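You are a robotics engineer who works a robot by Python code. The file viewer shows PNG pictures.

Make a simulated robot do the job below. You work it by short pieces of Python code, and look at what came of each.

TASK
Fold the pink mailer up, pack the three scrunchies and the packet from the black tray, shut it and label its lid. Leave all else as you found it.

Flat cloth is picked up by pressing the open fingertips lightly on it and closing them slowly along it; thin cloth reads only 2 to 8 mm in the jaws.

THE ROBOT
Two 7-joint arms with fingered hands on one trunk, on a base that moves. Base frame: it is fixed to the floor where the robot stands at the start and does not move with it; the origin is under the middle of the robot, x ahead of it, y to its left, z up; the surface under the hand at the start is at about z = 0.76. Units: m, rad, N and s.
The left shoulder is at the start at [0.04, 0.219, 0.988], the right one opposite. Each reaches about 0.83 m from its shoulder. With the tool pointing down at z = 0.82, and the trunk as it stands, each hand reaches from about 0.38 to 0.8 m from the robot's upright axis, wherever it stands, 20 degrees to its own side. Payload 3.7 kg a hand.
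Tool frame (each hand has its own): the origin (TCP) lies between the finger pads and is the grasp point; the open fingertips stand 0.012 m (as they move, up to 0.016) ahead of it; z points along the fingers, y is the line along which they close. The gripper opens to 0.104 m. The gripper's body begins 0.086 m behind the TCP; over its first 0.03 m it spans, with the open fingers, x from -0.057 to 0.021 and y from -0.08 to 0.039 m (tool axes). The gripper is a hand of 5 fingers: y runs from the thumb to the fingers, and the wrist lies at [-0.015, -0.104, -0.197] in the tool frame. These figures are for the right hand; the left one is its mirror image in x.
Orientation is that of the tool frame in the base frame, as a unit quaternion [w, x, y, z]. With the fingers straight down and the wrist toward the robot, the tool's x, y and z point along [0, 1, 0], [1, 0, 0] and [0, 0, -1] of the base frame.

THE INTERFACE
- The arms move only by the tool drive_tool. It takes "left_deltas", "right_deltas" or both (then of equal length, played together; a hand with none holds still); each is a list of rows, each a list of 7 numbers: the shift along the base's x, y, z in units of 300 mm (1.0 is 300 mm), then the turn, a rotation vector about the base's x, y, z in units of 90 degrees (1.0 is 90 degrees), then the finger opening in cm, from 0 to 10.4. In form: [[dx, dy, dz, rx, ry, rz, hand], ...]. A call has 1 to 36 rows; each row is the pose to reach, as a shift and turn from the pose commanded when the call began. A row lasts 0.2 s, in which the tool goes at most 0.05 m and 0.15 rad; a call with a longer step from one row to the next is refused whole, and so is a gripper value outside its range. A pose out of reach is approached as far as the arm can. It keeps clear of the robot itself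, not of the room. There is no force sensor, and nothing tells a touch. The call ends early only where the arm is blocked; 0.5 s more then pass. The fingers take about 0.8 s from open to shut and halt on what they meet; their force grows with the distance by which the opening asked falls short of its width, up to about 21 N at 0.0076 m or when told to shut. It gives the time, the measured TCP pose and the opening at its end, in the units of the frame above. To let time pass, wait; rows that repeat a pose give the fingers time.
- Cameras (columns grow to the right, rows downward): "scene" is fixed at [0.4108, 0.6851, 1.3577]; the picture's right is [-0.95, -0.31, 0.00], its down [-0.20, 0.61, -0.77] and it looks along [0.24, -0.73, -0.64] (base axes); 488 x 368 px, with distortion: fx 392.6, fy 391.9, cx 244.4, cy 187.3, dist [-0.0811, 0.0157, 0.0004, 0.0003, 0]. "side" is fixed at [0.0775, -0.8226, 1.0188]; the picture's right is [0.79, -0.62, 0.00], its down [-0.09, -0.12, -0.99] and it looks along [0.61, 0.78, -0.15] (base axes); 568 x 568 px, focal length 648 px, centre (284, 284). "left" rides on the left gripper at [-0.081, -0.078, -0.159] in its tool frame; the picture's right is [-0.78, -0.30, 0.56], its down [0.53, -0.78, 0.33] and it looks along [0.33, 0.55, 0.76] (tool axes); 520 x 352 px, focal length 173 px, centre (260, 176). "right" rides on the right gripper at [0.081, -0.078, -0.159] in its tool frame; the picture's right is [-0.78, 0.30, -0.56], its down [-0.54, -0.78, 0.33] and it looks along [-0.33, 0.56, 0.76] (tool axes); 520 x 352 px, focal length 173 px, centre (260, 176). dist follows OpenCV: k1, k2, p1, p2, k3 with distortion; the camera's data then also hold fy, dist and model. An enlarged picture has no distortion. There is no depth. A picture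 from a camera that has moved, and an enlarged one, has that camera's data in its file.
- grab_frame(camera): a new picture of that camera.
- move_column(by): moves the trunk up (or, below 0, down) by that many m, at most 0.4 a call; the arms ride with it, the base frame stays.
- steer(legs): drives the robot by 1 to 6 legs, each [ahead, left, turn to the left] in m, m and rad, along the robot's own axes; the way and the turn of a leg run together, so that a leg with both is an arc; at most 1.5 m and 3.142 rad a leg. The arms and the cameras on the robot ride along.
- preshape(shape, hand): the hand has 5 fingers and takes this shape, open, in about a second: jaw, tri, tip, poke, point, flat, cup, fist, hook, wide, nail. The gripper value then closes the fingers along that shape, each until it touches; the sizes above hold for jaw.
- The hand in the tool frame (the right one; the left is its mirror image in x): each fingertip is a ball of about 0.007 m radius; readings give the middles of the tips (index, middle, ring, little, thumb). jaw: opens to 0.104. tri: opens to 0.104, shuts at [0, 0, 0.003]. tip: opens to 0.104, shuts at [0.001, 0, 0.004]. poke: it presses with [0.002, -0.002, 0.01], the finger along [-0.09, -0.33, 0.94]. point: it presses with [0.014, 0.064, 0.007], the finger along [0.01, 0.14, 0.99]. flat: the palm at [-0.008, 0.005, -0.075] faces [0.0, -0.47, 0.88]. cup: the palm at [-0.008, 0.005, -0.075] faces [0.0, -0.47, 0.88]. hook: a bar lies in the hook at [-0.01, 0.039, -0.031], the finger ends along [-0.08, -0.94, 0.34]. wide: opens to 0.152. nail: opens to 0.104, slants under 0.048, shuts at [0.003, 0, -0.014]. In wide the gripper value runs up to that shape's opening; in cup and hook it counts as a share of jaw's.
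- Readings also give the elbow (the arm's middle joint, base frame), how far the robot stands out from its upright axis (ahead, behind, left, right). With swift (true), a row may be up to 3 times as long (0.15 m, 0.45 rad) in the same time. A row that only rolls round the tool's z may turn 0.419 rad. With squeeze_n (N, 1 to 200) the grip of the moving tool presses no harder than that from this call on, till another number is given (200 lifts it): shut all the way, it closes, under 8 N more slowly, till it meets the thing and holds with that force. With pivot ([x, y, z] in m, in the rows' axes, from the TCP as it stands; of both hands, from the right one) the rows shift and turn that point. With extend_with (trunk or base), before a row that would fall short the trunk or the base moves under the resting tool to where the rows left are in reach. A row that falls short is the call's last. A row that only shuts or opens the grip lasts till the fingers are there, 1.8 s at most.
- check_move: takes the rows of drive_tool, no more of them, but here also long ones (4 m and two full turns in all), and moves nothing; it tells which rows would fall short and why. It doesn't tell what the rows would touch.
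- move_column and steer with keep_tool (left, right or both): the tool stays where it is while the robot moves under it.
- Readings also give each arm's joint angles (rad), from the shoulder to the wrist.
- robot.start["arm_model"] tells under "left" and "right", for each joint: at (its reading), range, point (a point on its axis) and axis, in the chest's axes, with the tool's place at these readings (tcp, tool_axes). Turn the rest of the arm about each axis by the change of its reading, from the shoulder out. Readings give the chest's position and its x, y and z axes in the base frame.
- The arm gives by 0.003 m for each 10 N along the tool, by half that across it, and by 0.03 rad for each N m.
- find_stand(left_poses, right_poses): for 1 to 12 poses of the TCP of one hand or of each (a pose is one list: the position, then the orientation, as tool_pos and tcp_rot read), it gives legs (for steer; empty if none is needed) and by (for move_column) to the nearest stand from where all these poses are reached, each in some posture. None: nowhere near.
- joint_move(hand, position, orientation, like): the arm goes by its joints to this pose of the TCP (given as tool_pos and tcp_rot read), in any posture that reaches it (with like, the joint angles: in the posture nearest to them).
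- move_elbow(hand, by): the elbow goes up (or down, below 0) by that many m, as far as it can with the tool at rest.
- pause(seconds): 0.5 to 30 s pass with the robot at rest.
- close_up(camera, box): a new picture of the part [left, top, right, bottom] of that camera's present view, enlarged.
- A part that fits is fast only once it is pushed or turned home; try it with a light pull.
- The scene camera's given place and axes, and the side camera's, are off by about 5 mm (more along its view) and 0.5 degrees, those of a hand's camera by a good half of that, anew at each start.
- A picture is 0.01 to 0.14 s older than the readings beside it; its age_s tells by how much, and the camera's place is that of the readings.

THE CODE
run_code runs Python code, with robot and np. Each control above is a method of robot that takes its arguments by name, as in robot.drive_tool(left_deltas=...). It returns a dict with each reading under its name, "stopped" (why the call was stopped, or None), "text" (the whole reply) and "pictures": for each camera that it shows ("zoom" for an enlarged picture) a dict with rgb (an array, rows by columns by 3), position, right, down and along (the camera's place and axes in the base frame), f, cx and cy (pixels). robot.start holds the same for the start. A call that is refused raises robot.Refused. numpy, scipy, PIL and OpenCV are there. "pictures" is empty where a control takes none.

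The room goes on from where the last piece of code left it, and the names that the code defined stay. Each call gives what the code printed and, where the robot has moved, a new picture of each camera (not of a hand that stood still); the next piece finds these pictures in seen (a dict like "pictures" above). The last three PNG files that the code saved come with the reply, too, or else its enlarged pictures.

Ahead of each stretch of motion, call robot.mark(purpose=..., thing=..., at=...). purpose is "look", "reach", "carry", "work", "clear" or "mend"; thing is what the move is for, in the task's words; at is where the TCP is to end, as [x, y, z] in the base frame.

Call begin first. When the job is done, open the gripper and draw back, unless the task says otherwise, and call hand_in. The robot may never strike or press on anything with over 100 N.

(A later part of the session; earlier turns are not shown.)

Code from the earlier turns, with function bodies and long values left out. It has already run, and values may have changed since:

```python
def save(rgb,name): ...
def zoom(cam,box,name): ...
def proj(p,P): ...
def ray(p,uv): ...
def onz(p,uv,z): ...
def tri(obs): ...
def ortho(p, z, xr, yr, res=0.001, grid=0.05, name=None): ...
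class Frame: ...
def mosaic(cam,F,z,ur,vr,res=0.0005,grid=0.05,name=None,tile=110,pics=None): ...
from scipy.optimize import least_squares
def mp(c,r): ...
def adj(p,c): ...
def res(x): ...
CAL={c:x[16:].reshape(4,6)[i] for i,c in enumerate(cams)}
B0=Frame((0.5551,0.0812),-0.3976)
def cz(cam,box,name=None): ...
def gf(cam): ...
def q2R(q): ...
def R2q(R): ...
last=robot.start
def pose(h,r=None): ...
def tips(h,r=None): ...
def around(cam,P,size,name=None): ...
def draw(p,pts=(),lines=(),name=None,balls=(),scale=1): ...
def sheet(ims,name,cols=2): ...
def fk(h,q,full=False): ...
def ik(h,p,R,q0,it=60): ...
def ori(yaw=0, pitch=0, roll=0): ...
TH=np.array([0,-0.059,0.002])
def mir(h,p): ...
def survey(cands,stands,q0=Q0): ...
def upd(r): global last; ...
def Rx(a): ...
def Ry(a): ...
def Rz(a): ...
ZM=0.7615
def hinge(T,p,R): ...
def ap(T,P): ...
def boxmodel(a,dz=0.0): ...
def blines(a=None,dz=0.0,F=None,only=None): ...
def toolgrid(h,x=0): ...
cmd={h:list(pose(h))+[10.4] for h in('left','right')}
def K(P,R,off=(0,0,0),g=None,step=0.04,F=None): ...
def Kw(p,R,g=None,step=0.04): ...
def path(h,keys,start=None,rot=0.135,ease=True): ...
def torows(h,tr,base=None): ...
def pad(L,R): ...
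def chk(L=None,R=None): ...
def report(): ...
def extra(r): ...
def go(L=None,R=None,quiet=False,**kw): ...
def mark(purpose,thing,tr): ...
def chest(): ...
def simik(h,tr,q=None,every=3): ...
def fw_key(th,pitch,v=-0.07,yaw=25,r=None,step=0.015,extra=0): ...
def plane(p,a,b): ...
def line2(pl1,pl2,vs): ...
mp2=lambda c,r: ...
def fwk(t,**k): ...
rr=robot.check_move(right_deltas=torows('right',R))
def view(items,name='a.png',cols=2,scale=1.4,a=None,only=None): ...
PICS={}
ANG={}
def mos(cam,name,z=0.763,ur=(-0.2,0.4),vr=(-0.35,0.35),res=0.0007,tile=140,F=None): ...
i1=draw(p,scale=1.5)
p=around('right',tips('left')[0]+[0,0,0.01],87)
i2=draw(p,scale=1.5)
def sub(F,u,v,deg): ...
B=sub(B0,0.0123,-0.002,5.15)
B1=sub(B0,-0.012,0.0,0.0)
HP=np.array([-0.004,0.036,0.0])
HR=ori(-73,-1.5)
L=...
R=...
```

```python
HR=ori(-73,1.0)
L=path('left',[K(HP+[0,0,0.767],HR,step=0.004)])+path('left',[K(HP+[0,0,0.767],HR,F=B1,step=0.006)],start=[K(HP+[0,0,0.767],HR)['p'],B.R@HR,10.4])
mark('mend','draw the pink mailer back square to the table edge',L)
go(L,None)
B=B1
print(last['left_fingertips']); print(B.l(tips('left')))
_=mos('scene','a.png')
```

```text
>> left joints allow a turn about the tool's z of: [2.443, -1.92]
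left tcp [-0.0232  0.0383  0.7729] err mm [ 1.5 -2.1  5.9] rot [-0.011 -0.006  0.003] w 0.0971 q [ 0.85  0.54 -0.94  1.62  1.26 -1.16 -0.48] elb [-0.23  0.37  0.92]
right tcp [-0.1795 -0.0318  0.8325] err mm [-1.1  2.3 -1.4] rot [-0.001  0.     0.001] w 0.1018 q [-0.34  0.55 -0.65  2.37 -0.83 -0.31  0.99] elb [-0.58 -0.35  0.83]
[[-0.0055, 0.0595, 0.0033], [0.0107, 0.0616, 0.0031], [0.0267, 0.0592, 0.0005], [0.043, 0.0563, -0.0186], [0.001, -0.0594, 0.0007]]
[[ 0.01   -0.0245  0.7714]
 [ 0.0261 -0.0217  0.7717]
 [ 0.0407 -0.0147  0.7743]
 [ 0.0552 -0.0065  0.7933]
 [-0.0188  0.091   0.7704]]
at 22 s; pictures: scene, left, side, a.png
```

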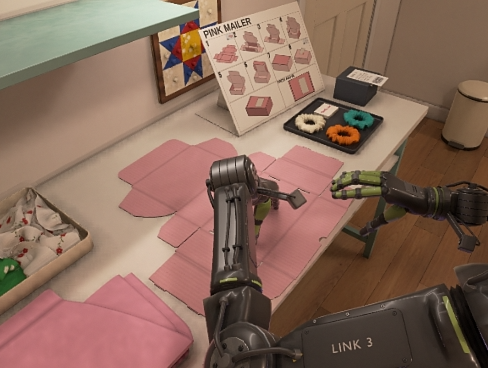

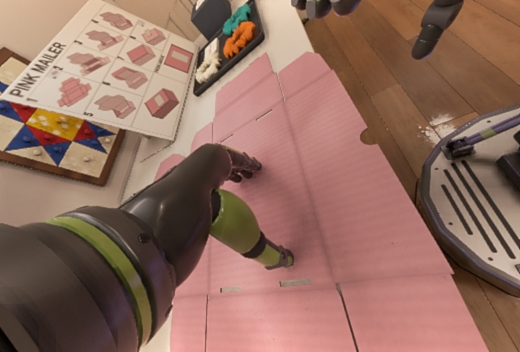

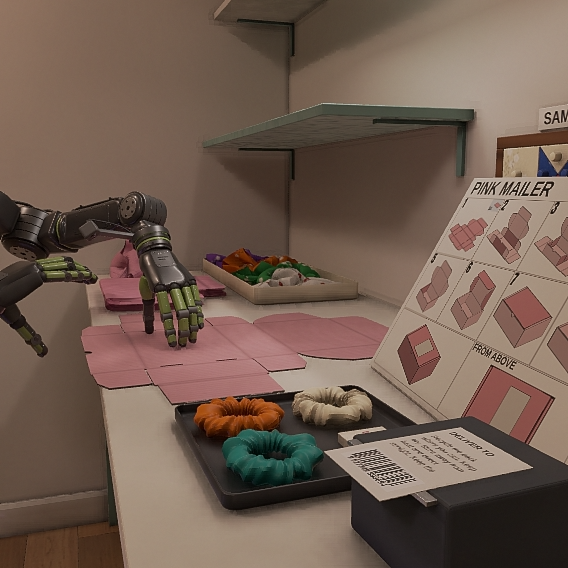

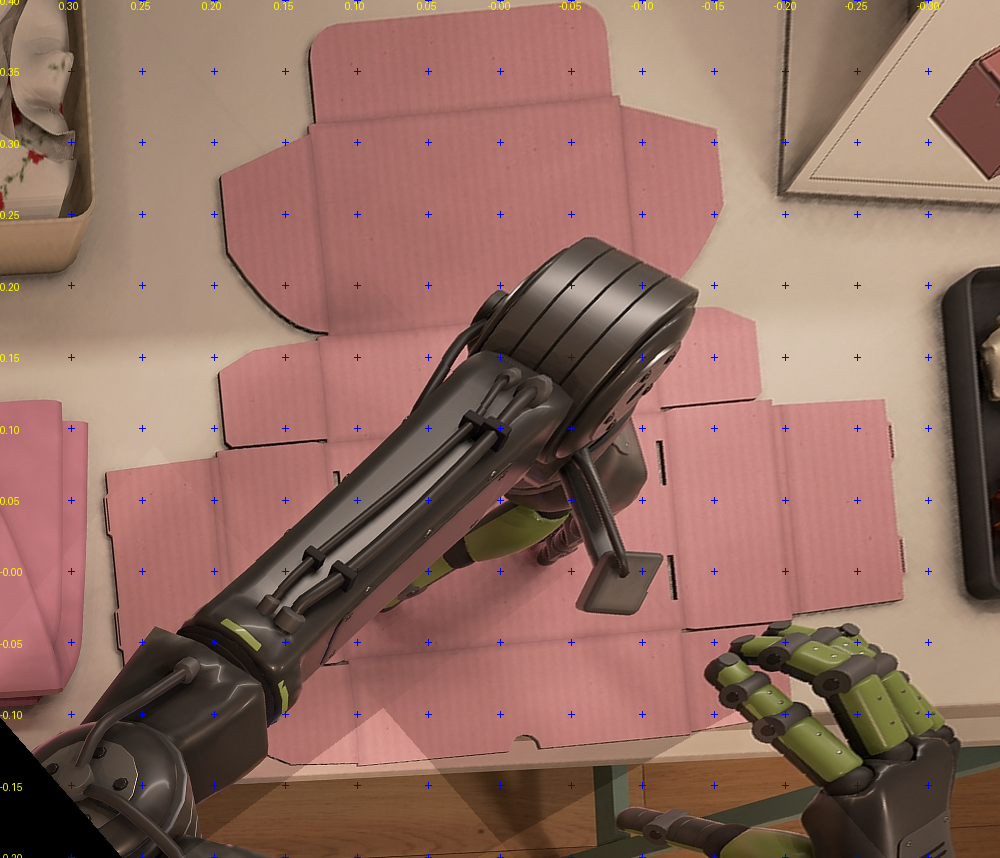

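```python
B=sub(B0,0.0123,-0.002,5.15)
print('table edge in B',[B.l(B0.w([-0.122-0.052*v,v,0]))[:2] for v in(0,-0.05,-0.1)])
def fw2(th,r,pitch,v=-0.04,yaw=15,step=0.012,extra=0):
    el=np.degrees(np.arctan(np.tan(np.radians(90-pitch+13))/np.cos(np.radians(yaw))))
    gam=np.radians(max(0,el-th))
    d=0.0015+0.0078/np.cos(gam)+(0.075-r)*np.tan(gam)+extra
    t=np.radians(th); P=[-0.076-r*np.cos(t)-d*np.sin(t),v,ZM+r*np.sin(t)-d*np.cos(t)]
    return K(P,ori(yaw,pitch),TH,step=step)
keys=[K([-0.178,-0.046,0.75],ori(17,64),TH,step=0.025),fw2(0,0.0695,67,extra=0.003),fw2(10,0.0675,67,step=0.008),fw2(20,0.062,67,step=0.008),fw2(30,0.056,66,step=0.008),fw2(40,0.054,65,step=0.008)]
for k in keys: print(B.l(k['p']+k['R']@TH))
R=path('right',keys)
L=path('left',[Kw(cmd['left'][0]+[0,0,-0.0035],cmd['left'][1],step=0.002)])
r=robot.check_move(right_deltas=torows('right',R)); print(len(R),r['text'])
```

```text
table edge in B [array([-0.1336,  0.014 ]), array([-0.1355, -0.036 ]), array([-0.1374, -0.086 ])]
[-0.178 -0.046  0.75 ]
[-0.1455 -0.04    0.7431]
[-0.1449 -0.04    0.7594]
[-0.1389 -0.04    0.7699]
[-0.1305 -0.04    0.7791]
[-0.1233 -0.04    0.7891]
12 every row is in reach
right fingertips at the last pose, as now bent (base frame): [[0.487, 0.078, 0.895], [0.487, 0.061, 0.895], [0.483, 0.044, 0.897], [0.464, 0.03, 0.903], [0.436, 0.074, 0.788]]
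at 24 s; pictures: scene, side
```

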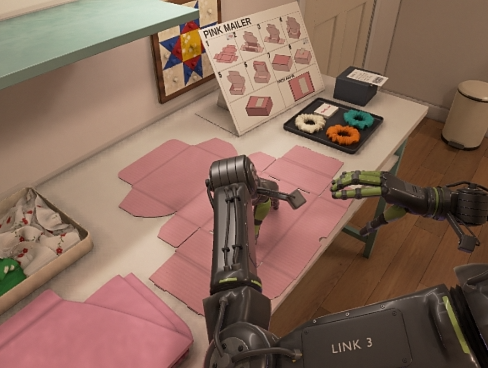

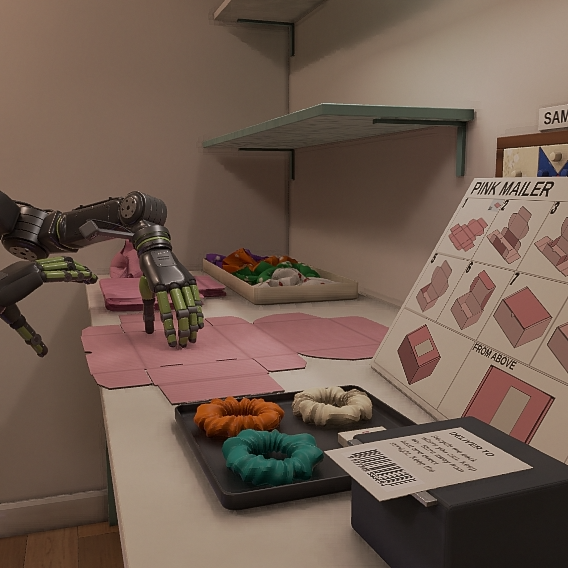

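```python
keys=[K([-0.178,-0.046,0.75],ori(17,64),TH,step=0.025),fw2(0,0.0698,67,extra=0.003),fw2(10,0.0685,67,step=0.008),fw2(20,0.0645,67,step=0.008),fw2(30,0.058,66,step=0.008),fw2(40,0.055,65,step=0.008)]
R=path('right',keys)
mark('work','fold the front wall of the pink mailer up',R)
go(L,R)
print(B.l(tips('left'))); print(B.l(tips('right'))[4], last['right_fingertips'][4])
ANG={'f':40}
view([('side',[-0.05,0,0.8],170),('left',[-0.07,0,0.8],330)])
```

```text
>> left joints allow a turn about the tool's z of: [2.443, -1.92]
  >> right joints allow a turn about the tool's z of: [1.047, -3.316]
left tcp [-0.0234  0.0383  0.7719] err mm [ 1.4 -2.1  8.4] rot [-0.003 -0.006  0.007] w 0.0939 q [ 0.85  0.54 -0.94  1.61  1.26 -1.16 -0.48] elb [-0.22  0.37  0.92]
right tcp [-0.1036 -0.0344  0.8428] err mm [-1.8 -0.4 -1.2] rot [-0.001  0.001 -0.003] w 0.0985 q [-0.17  0.36 -0.71  2.13 -1.51 -0.44  1.57] elb [-0.54 -0.29  0.8 ]
[[-0.0161 -0.021   0.7699]
 [ 0.0016 -0.0168  0.7697]
 [ 0.0153 -0.0139  0.7728]
 [ 0.0304 -0.0072  0.7919]
 [-0.0347  0.0942  0.7698]]
[-0.1254 -0.041   0.7892] [-0.0008, -0.0582, 0.0021]
at 29 s; pictures: scene, right, left, side, a.png
```

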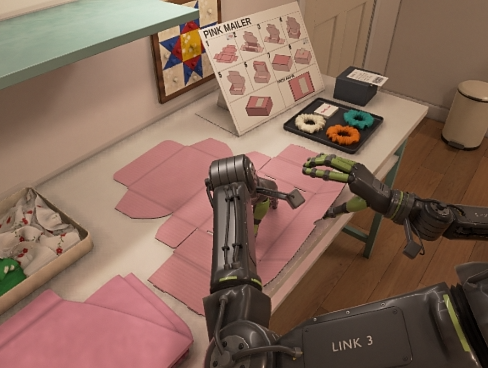

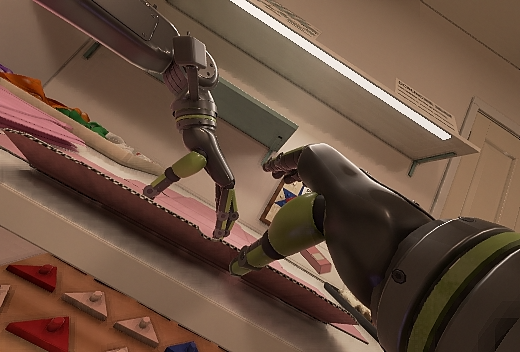

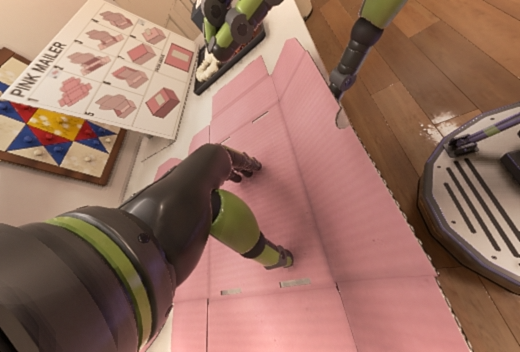

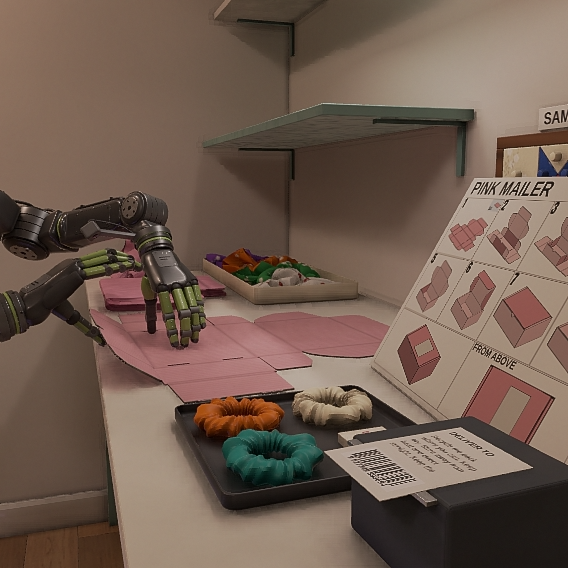

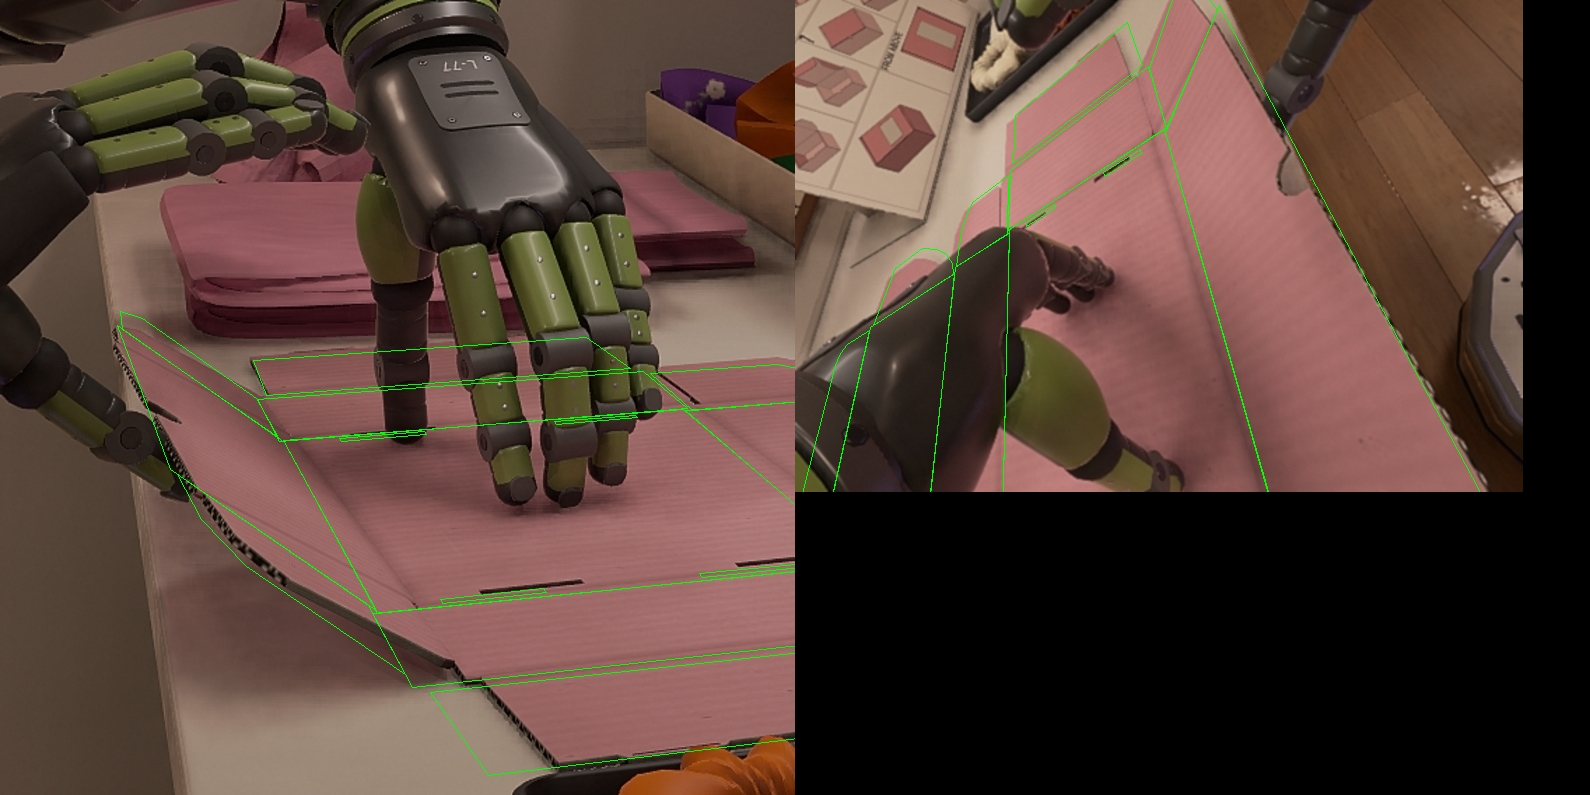

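```python
from scipy.ndimage import map_coordinates, gaussian_filter
def pinkness(p):
    a=p['rgb'].astype(float); return gaussian_filter((a[...,0]-a[...,1])/(a[...,0]+a[...,1]+10),0.8)
def edgepts(a,F,edges,dz):
    M=boxmodel(a,dz); P=[];Tn=[]
    for k,idx in edges:
        V=F.w(M[k][1])
        for i in idx:
            n=EN.setdefault((k,i),max(2,int(np.linalg.norm(V[i+1]-V[i])/0.006)))
            for s in (np.arange(n)+0.5)/n: P.append(V[i]+s*(V[i+1]-V[i])); Tn.append((V[i+1]-V[i])/np.linalg.norm(V[i+1]-V[i]))
    return np.array(P),np.array(Tn)
EN={}
def autofit(pics,edges,free=(),pose_free=True,F=None,a=None,search=(0.012,0.006,0.003),dz=0.0015):
    F=F or B; a=dict(ANG if a is None else a); G=[pinkness(p) for p in pics]
    x=np.r_[0,0,0,[a.get(k,0) for k in free]].astype(float)
    def un(x):
        aa=dict(a); aa.update({k:x[3+i] for i,k in enumerate(free)}); return (sub(F,x[0]/1000,x[1]/1000,x[2]) if pose_free else F),aa
    for sr in search:
        FF,aa=un(x); P,Tn=edgepts(aa,FF,edges,dz); O=[]
        for p,g in zip(pics,G):
            uv=proj(p,P); t=proj(p,P+0.001*Tn)-uv; t/=np.linalg.norm(t,axis=1)[:,None]+1e-9; n=np.c_[-t[:,1],t[:,0]]
            sc=p['f']/((P-p['position'])@p['along']); H,W=g.shape
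            for i in range(len(P)):
                if not(np.isfinite(uv[i]).all() and 4<uv[i,0]<W-4 and 4<uv[i,1]<H-4): continue
                s=np.arange(-sr*sc[i],sr*sc[i],0.5)
                if len(s)<7: continue
                q=uv[i]+s[:,None]*n[i]; val=map_coordinates(g,[q[:,1]-0.5,q[:,0]-0.5],order=1,mode='nearest'); d=np.abs(np.gradient(val)); j=d.argmax()
                if d[j]>0.009 and 0<j<len(s)-1: O.append((p,i,q[j],n[i],sc[i]))
        def rs(x):
            FF,aa=un(x); P,_=edgepts(aa,FF,edges,dz)
            return np.r_[[(proj(p,P[i])-q)@n/s*1000 for p,i,q,n,s in O],x[:3]*0.01]
        s=least_squares(rs,x,loss='cauchy',f_scale=max(0.6,sr*200)); x=s.x
    FF,aa=un(x); print('fit du,dv mm, deg',np.round(x[:3],2),{k:round(aa[k],1) for k in free},'n',len(O),'med',np.round(np.median(np.abs(s.fun)),2))
    return FF,aa
EFLAT=[('t',[0,3,6]),('dL',[1,2,3,4,5]),('dR',[1,2,3,4,5]),('iL',[0,1,2]),('iR',[0,1,2]),('ebL',[1,2]),('ebR',[1,2])]
pics=[cz('scene',[110,120,280,250]),cz('scene',[240,120,400,240]),cz('scene',[130,210,300,330])]
B=sub(B,0.004,0,1.8)
B,ANG=autofit(pics,EFLAT)
print(B0.l(B.o),np.degrees(B.th-B0.th))
pics2=[cz('left',[230,30,480,352])]
B,ANG=autofit(pics2,[('f',[1]),('efR',[1,2,3])],free=['f'],pose_free=False,a={'f':35})
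print(B.l(tips('right'))[4],B.l(tips('left')))
view([('side',[-0.05,0,0.8],170),('left',[-0.07,0,0.8],330),('scene',[0.1,0,0.76],280),('right',[-0.1,-0.04,0.79],200)])
```

```text
fit du,dv mm, deg [3.5  1.37 0.08] {} n 227 med 0.37
[0.0196 0.0001 0.    ] 7.028909417140357
fit du,dv mm, deg [0. 0. 0.] {'f': np.float64(26.0)} n 46 med 0.5
[-0.1342 -0.0381  0.7892] [[-0.0243 -0.0217  0.7699]
 [-0.0064 -0.0181  0.7697]
 [ 0.0073 -0.0156  0.7728]
 [ 0.0227 -0.0094  0.7919]
 [-0.0391  0.094   0.7698]]
at 34 s; pictures: a.png
```

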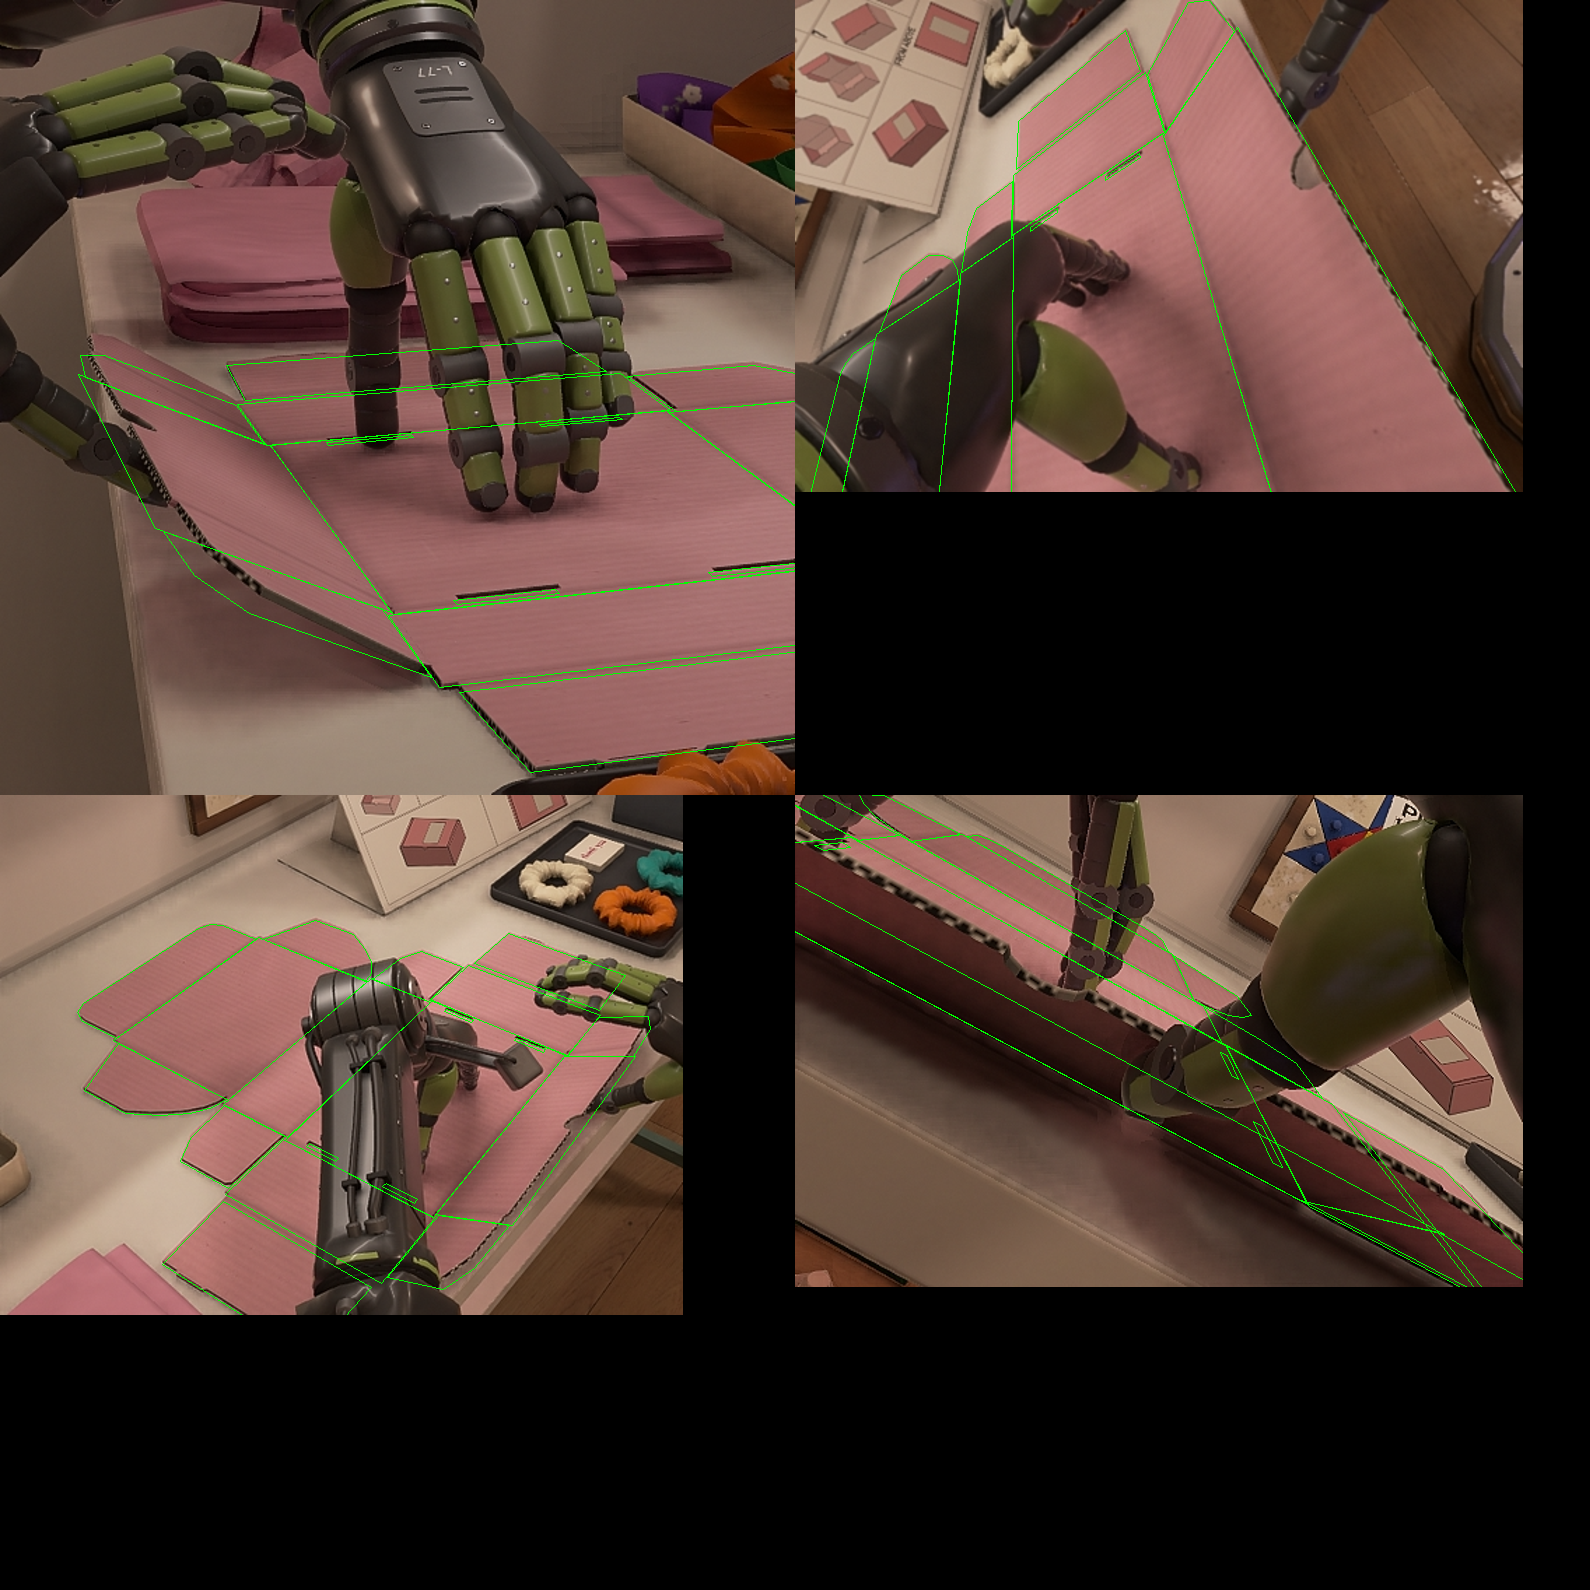

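```python
ANG={'f':35}
pc=B.l(cmd['right'][0]+cmd['right'][1]@TH); print(pc)
def fw3(th,r,pitch,v,yaw,d=0.0095,step=0.012):
    t=np.radians(th); return K([-0.076-r*np.cos(t)-d*np.sin(t),v,ZM+r*np.sin(t)-d*np.cos(t)],ori(yaw,pitch),TH,step=step)
keys=[fw3(t,np.interp(t,[37,110],[0.0625,0.058]),np.interp(t,[37,110],[65,50]),pc[1],13) for t in (48,60,72,84,96,110)]
R=path('right',keys)
mark('work','fold the front wall of the pink mailer up',R)
go(None,R)
ANG={'f':108}
B,_=autofit([cz('scene',[110,120,280,250]),cz('scene',[240,120,400,240]),cz('scene',[130,210,300,330])],EFLAT)
print(B0.l(B.o),np.degrees(B.th-B0.th)); print(B.l(tips('right'))[4],B.l(tips('left')))
view([('side',[-0.05,0,0.8],170),('left',[-0.07,0,0.8],330)])
```

```text
[-0.1329 -0.0371  0.7897]
  >> right joints allow a turn about the tool's z of: [0.698, -2.094]
left tcp [-0.0296  0.0378  0.772 ] err mm [ 1.3 -2.1  8.5] rot [-0.007 -0.007  0.005] w 0.0933 q [ 0.85  0.54 -0.94  1.61  1.26 -1.16 -0.49] elb [-0.22  0.37  0.92]
right tcp [-0.0314 -0.029   0.8658] err mm [-1.8 -0.   0.1] rot [0.002 0.006 0.001] w 0.0938 q [ 0.28  0.38 -0.81  2.11 -0.51 -0.78  0.9 ] elb [-0.43 -0.3   0.82]
fit du,dv mm, deg [0.71 0.1  0.29] {} n 208 med 0.39
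[0.0203 0.0003 0.    ] 7.314026213729096
[-0.0686 -0.0365  0.821 ] [[-0.0252 -0.0217  0.7702]
 [-0.0084 -0.0185  0.7691]
 [ 0.0064 -0.0158  0.7732]
 [ 0.0218 -0.0096  0.7923]
 [-0.0406  0.0942  0.7698]]
at 39 s; pictures: scene, right, side, a.png
```

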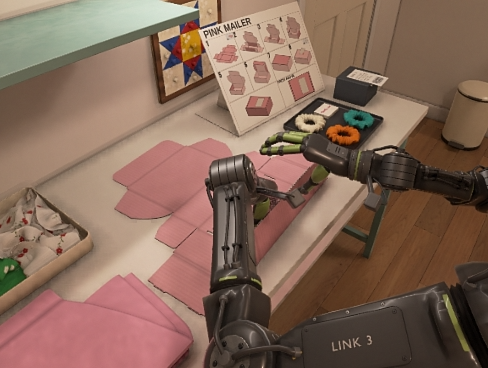

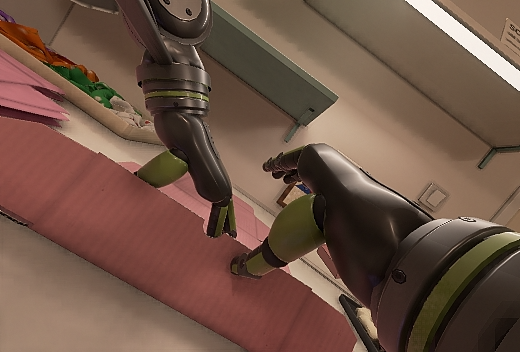

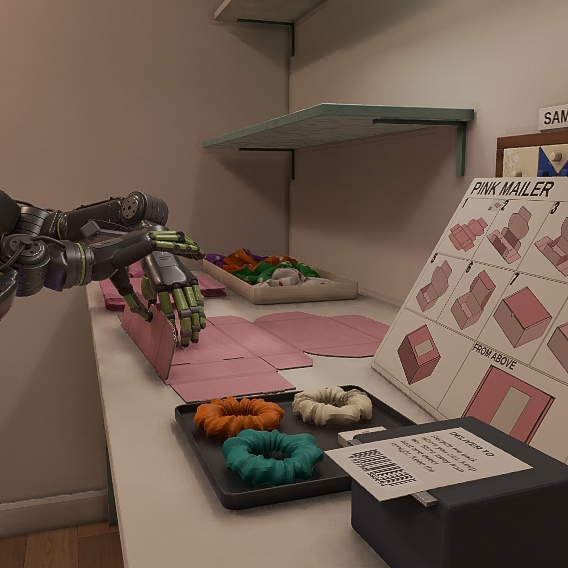

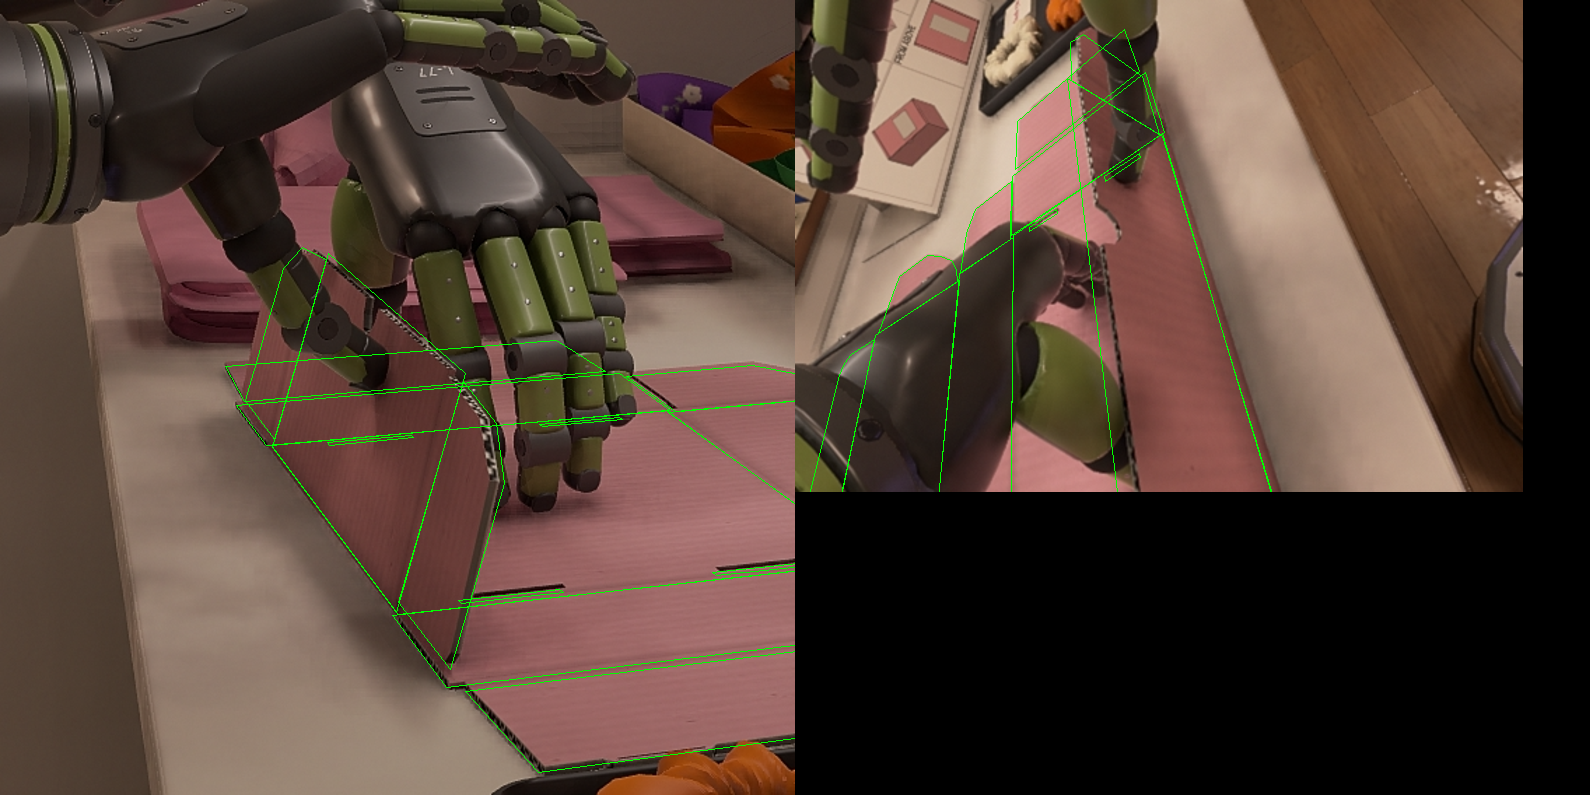

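```python
R=path('right',[fw3(t,0.059,51,pc[1],13,step=0.015) for t in (95,80,65)])
mark('clear','front wall of the pink mailer',R)
go(None,R)
ANG={'f':80}
view([('side',[-0.05,0,0.8],170),('left',[-0.07,0,0.8],330)])
```

```text
>> right joints allow a turn about the tool's z of: [0.873, -2.094]
left tcp [-0.0302  0.0375  0.7721] err mm [ 1.2 -2.5  8.6] rot [-0.007 -0.007  0.005] w 0.0936 q [ 0.85  0.54 -0.94  1.61  1.26 -1.16 -0.49] elb [-0.22  0.38  0.92]
right tcp [-0.0749 -0.0292  0.8572] err mm [ 0.  -0.  -0.9] rot [ 0.     0.003 -0.002] w 0.0938 q [ 0.14  0.41 -0.83  2.21 -0.65 -0.77  0.94] elb [-0.47 -0.3   0.81]
at 42 s; pictures: scene, right, side, a.png
```

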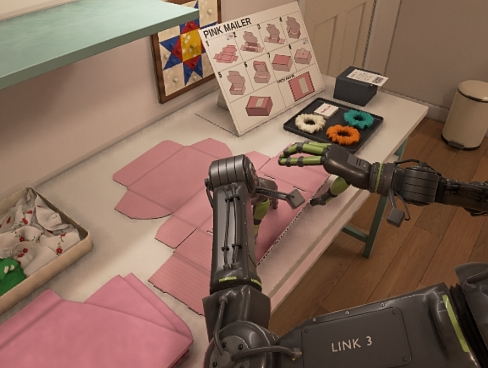

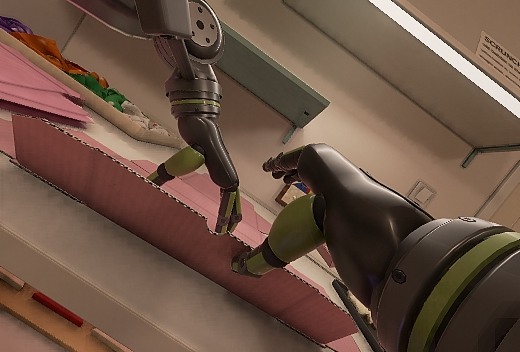

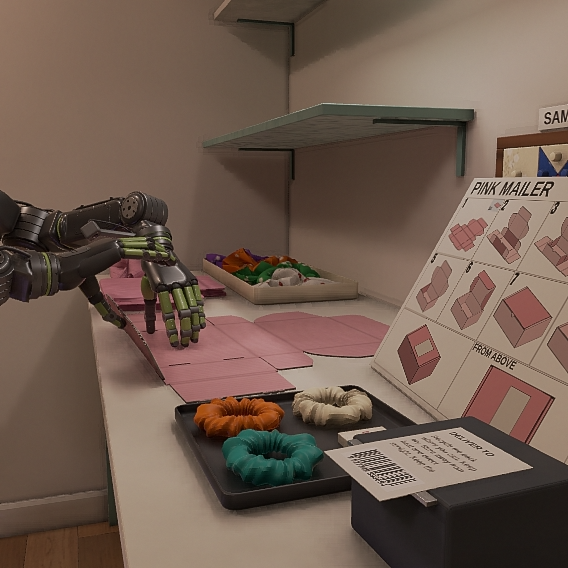

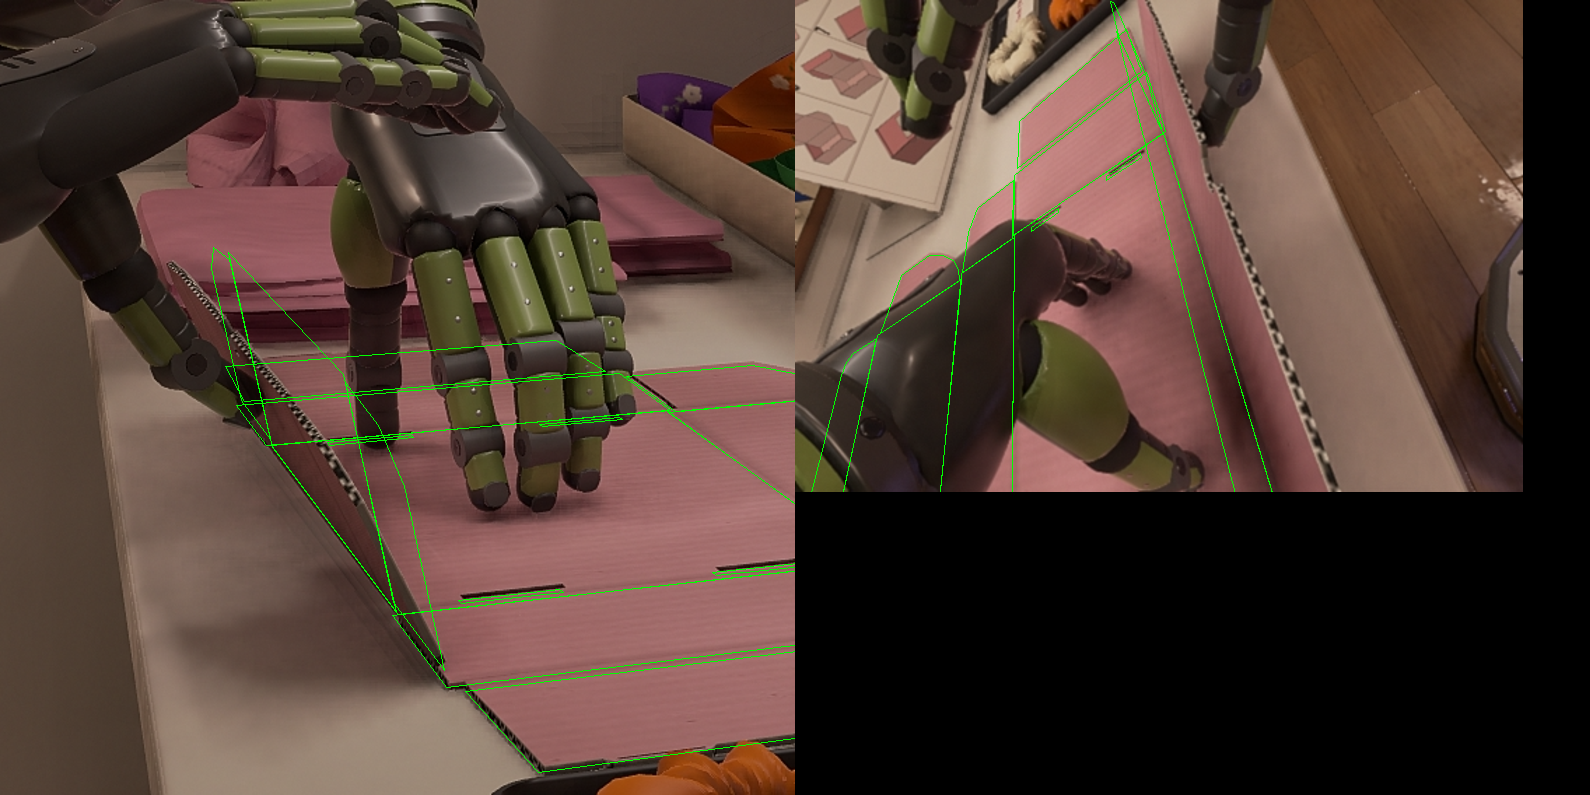

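```python
R=path('right',[fw3(t,r,p,pc[1],13,step=0.015) for t,r,p in ((50,0.061,55),(36,0.063,61))])
mark('clear','front wall of the pink mailer',R)
go(None,R)
ANG={'f':45}
view([('side',[-0.05,0,0.8],170),('right',[-0.1,0,0.8],230)])
```

```text
>> right joints allow a turn about the tool's z of: [0.698, -3.316]
left tcp [-0.0306  0.0381  0.7722] err mm [ 0.9 -1.9  8.7] rot [-0.009 -0.007  0.007] w 0.0931 q [ 0.85  0.54 -0.94  1.61  1.26 -1.16 -0.48] elb [-0.22  0.37  0.92]
right tcp [-0.107  -0.0302  0.8439] err mm [-0.6  0.9  0.5] rot [-0.004 -0.001 -0.   ] w 0.1006 q [-0.16  0.34 -0.69  2.16 -1.2  -0.43  1.27] elb [-0.55 -0.27  0.8 ]
at 44 s; pictures: scene, right, side, a.png
```

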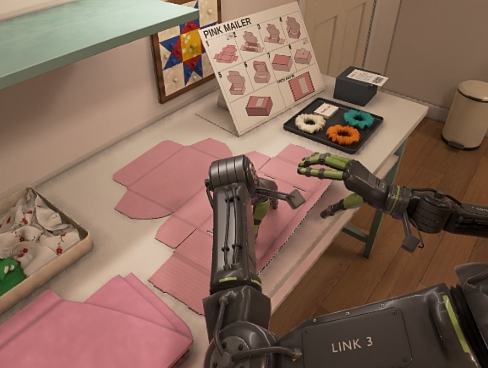

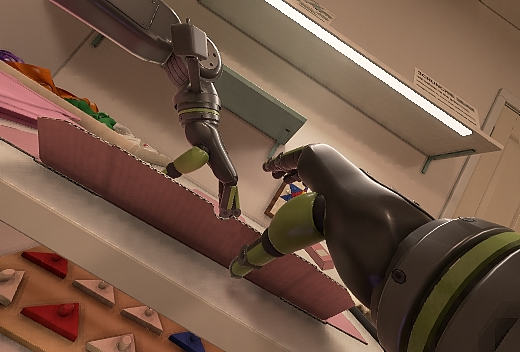

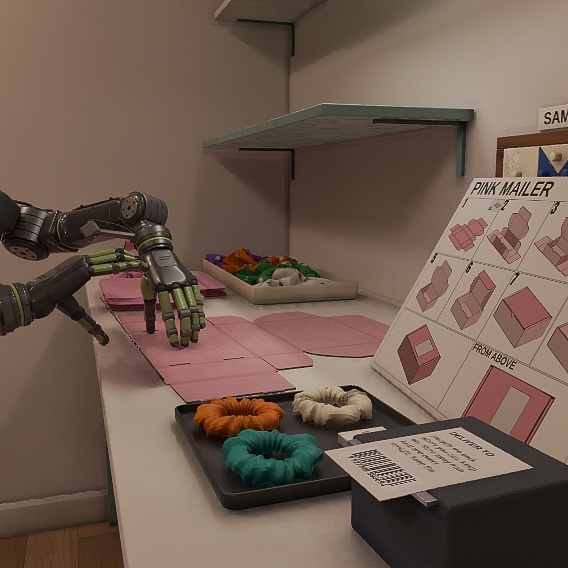

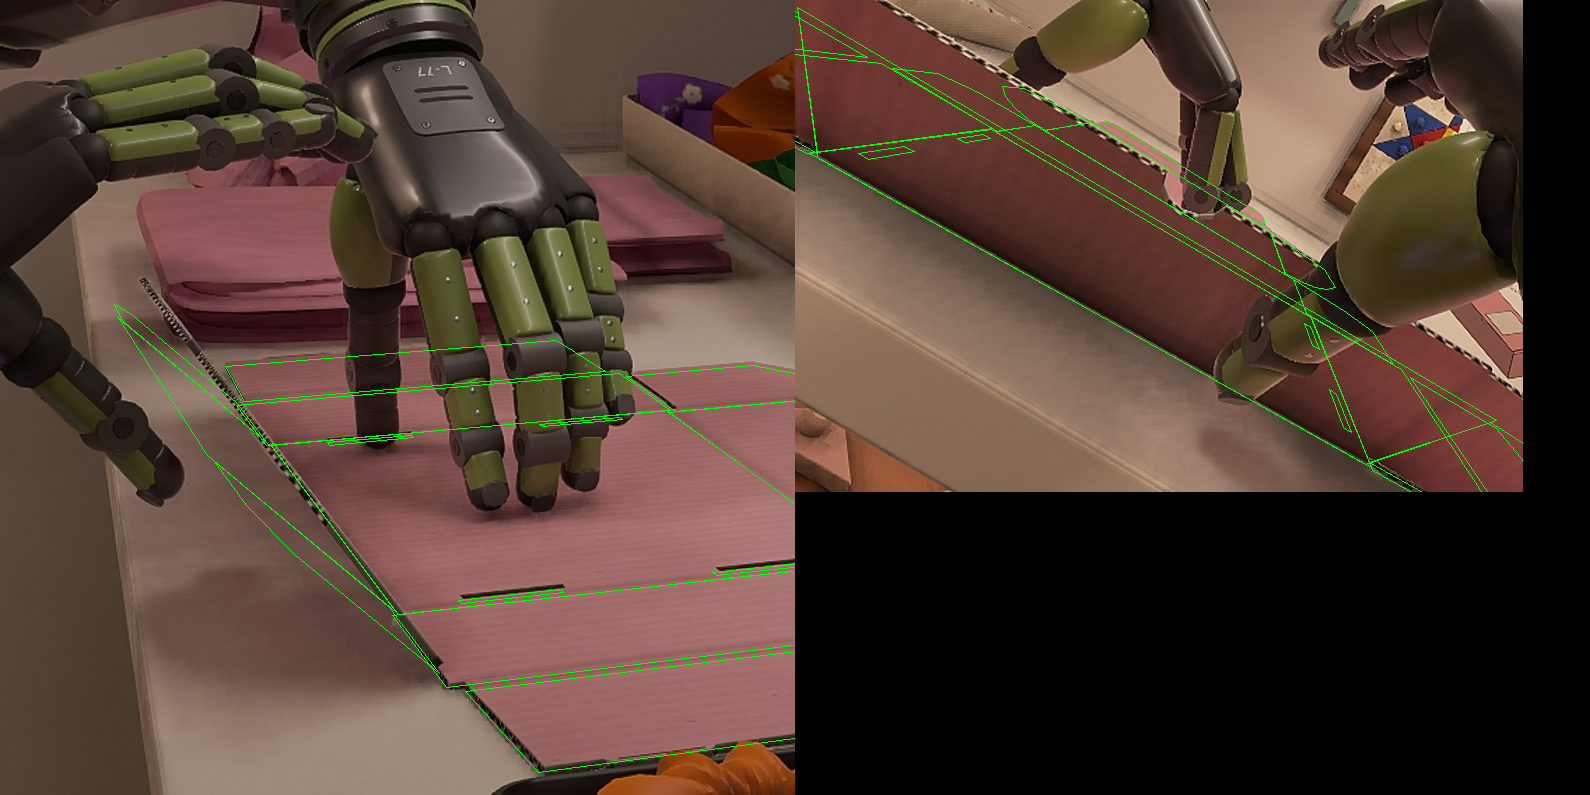

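```python
HP=np.array([0.021,0.030,0.0]); HR=ori(-87,1.0)
L=path('left',[Kw(cmd['left'][0]+[0,0,0.017],cmd['left'][1],step=0.012),K(HP+[0,0,0.783],HR,step=0.02),K(HP+[0,0,0.7635],HR,step=0.008)])
R=path('right',[fw3(50,0.064,58,-0.068,4,step=0.01)])
mark('reach','hold the floor of the pink mailer farther back',L)
go(L,R); print(B.l(tips('left')))
keys=[fw3(t,np.interp(t,[57,147],[0.064,0.057]),np.interp(t,[57,147],[57,38]),-0.068,4) for t in (60,72,84,96,108,122,135,147)]
R=path('right',keys)
mark('work','overbend the front wall of the pink mailer',R)
go(None,R)
ANG={'f':145}
B,_=autofit([cz('scene',[110,120,280,250]),cz('scene',[240,120,400,240]),cz('scene',[130,210,300,330])],EFLAT)
print(B0.l(B.o),np.degrees(B.th-B0.th)); print(B.l(tips('right'))[4])
view([('side',[-0.03,0,0.8],170),('left',[-0.05,0,0.8],330)])
```

```text
>> left joints allow a turn about the tool's z of: [1.047, -2.443]
  >> right joints allow a turn about the tool's z of: [0.698, -4.189]
left tcp [0.0222 0.0287 0.7715] err mm [ 1.2 -1.3  8. ] rot [-0.018 -0.007  0.001] w 0.1011 q [ 0.96  0.4  -0.92  1.28  1.39 -1.22 -0.8 ] elb [-0.19  0.33  0.94]
right tcp [-0.095  -0.0658  0.8561] err mm [-0.1  0.2  0.6] rot [ 0.003 -0.     0.006] w 0.1007 q [-0.12  0.33 -0.68  2.22 -1.06 -0.62  1.12] elb [-0.54 -0.27  0.8 ]
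[[ 0.0199 -0.0311  0.7703]
 [ 0.0359 -0.029   0.7692]
 [ 0.052  -0.029   0.7733]
 [ 0.068  -0.0245  0.7923]
 [ 0.0192  0.0896  0.7676]]
  >> right joints allow a turn about the tool's z of: [0.698, -5.236]
left tcp [0.0222 0.0285 0.7713] err mm [ 1.2 -1.5  7.8] rot [-0.013 -0.01   0.005] w 0.1031 q [ 0.96  0.4  -0.93  1.28  1.39 -1.22 -0.8 ] elb [-0.19  0.33  0.94]
right tcp [ 0.0076 -0.0661  0.8422] err mm [-4.2 -1.3  3.8] rot [0.003 0.01  0.004] w 0.104 q [ 0.38  0.28 -0.71  1.99 -0.3  -1.    0.74] elb [-0.39 -0.27  0.81]
fit du,dv mm, deg [ 0.54 -0.64  0.18] {} n 215 med 0.35
[ 0.0209 -0.0002  0.    ] 7.4920482283947525
[-0.0403 -0.0679  0.8046]
at 49 s; pictures: scene, right, left, side, a.png
```

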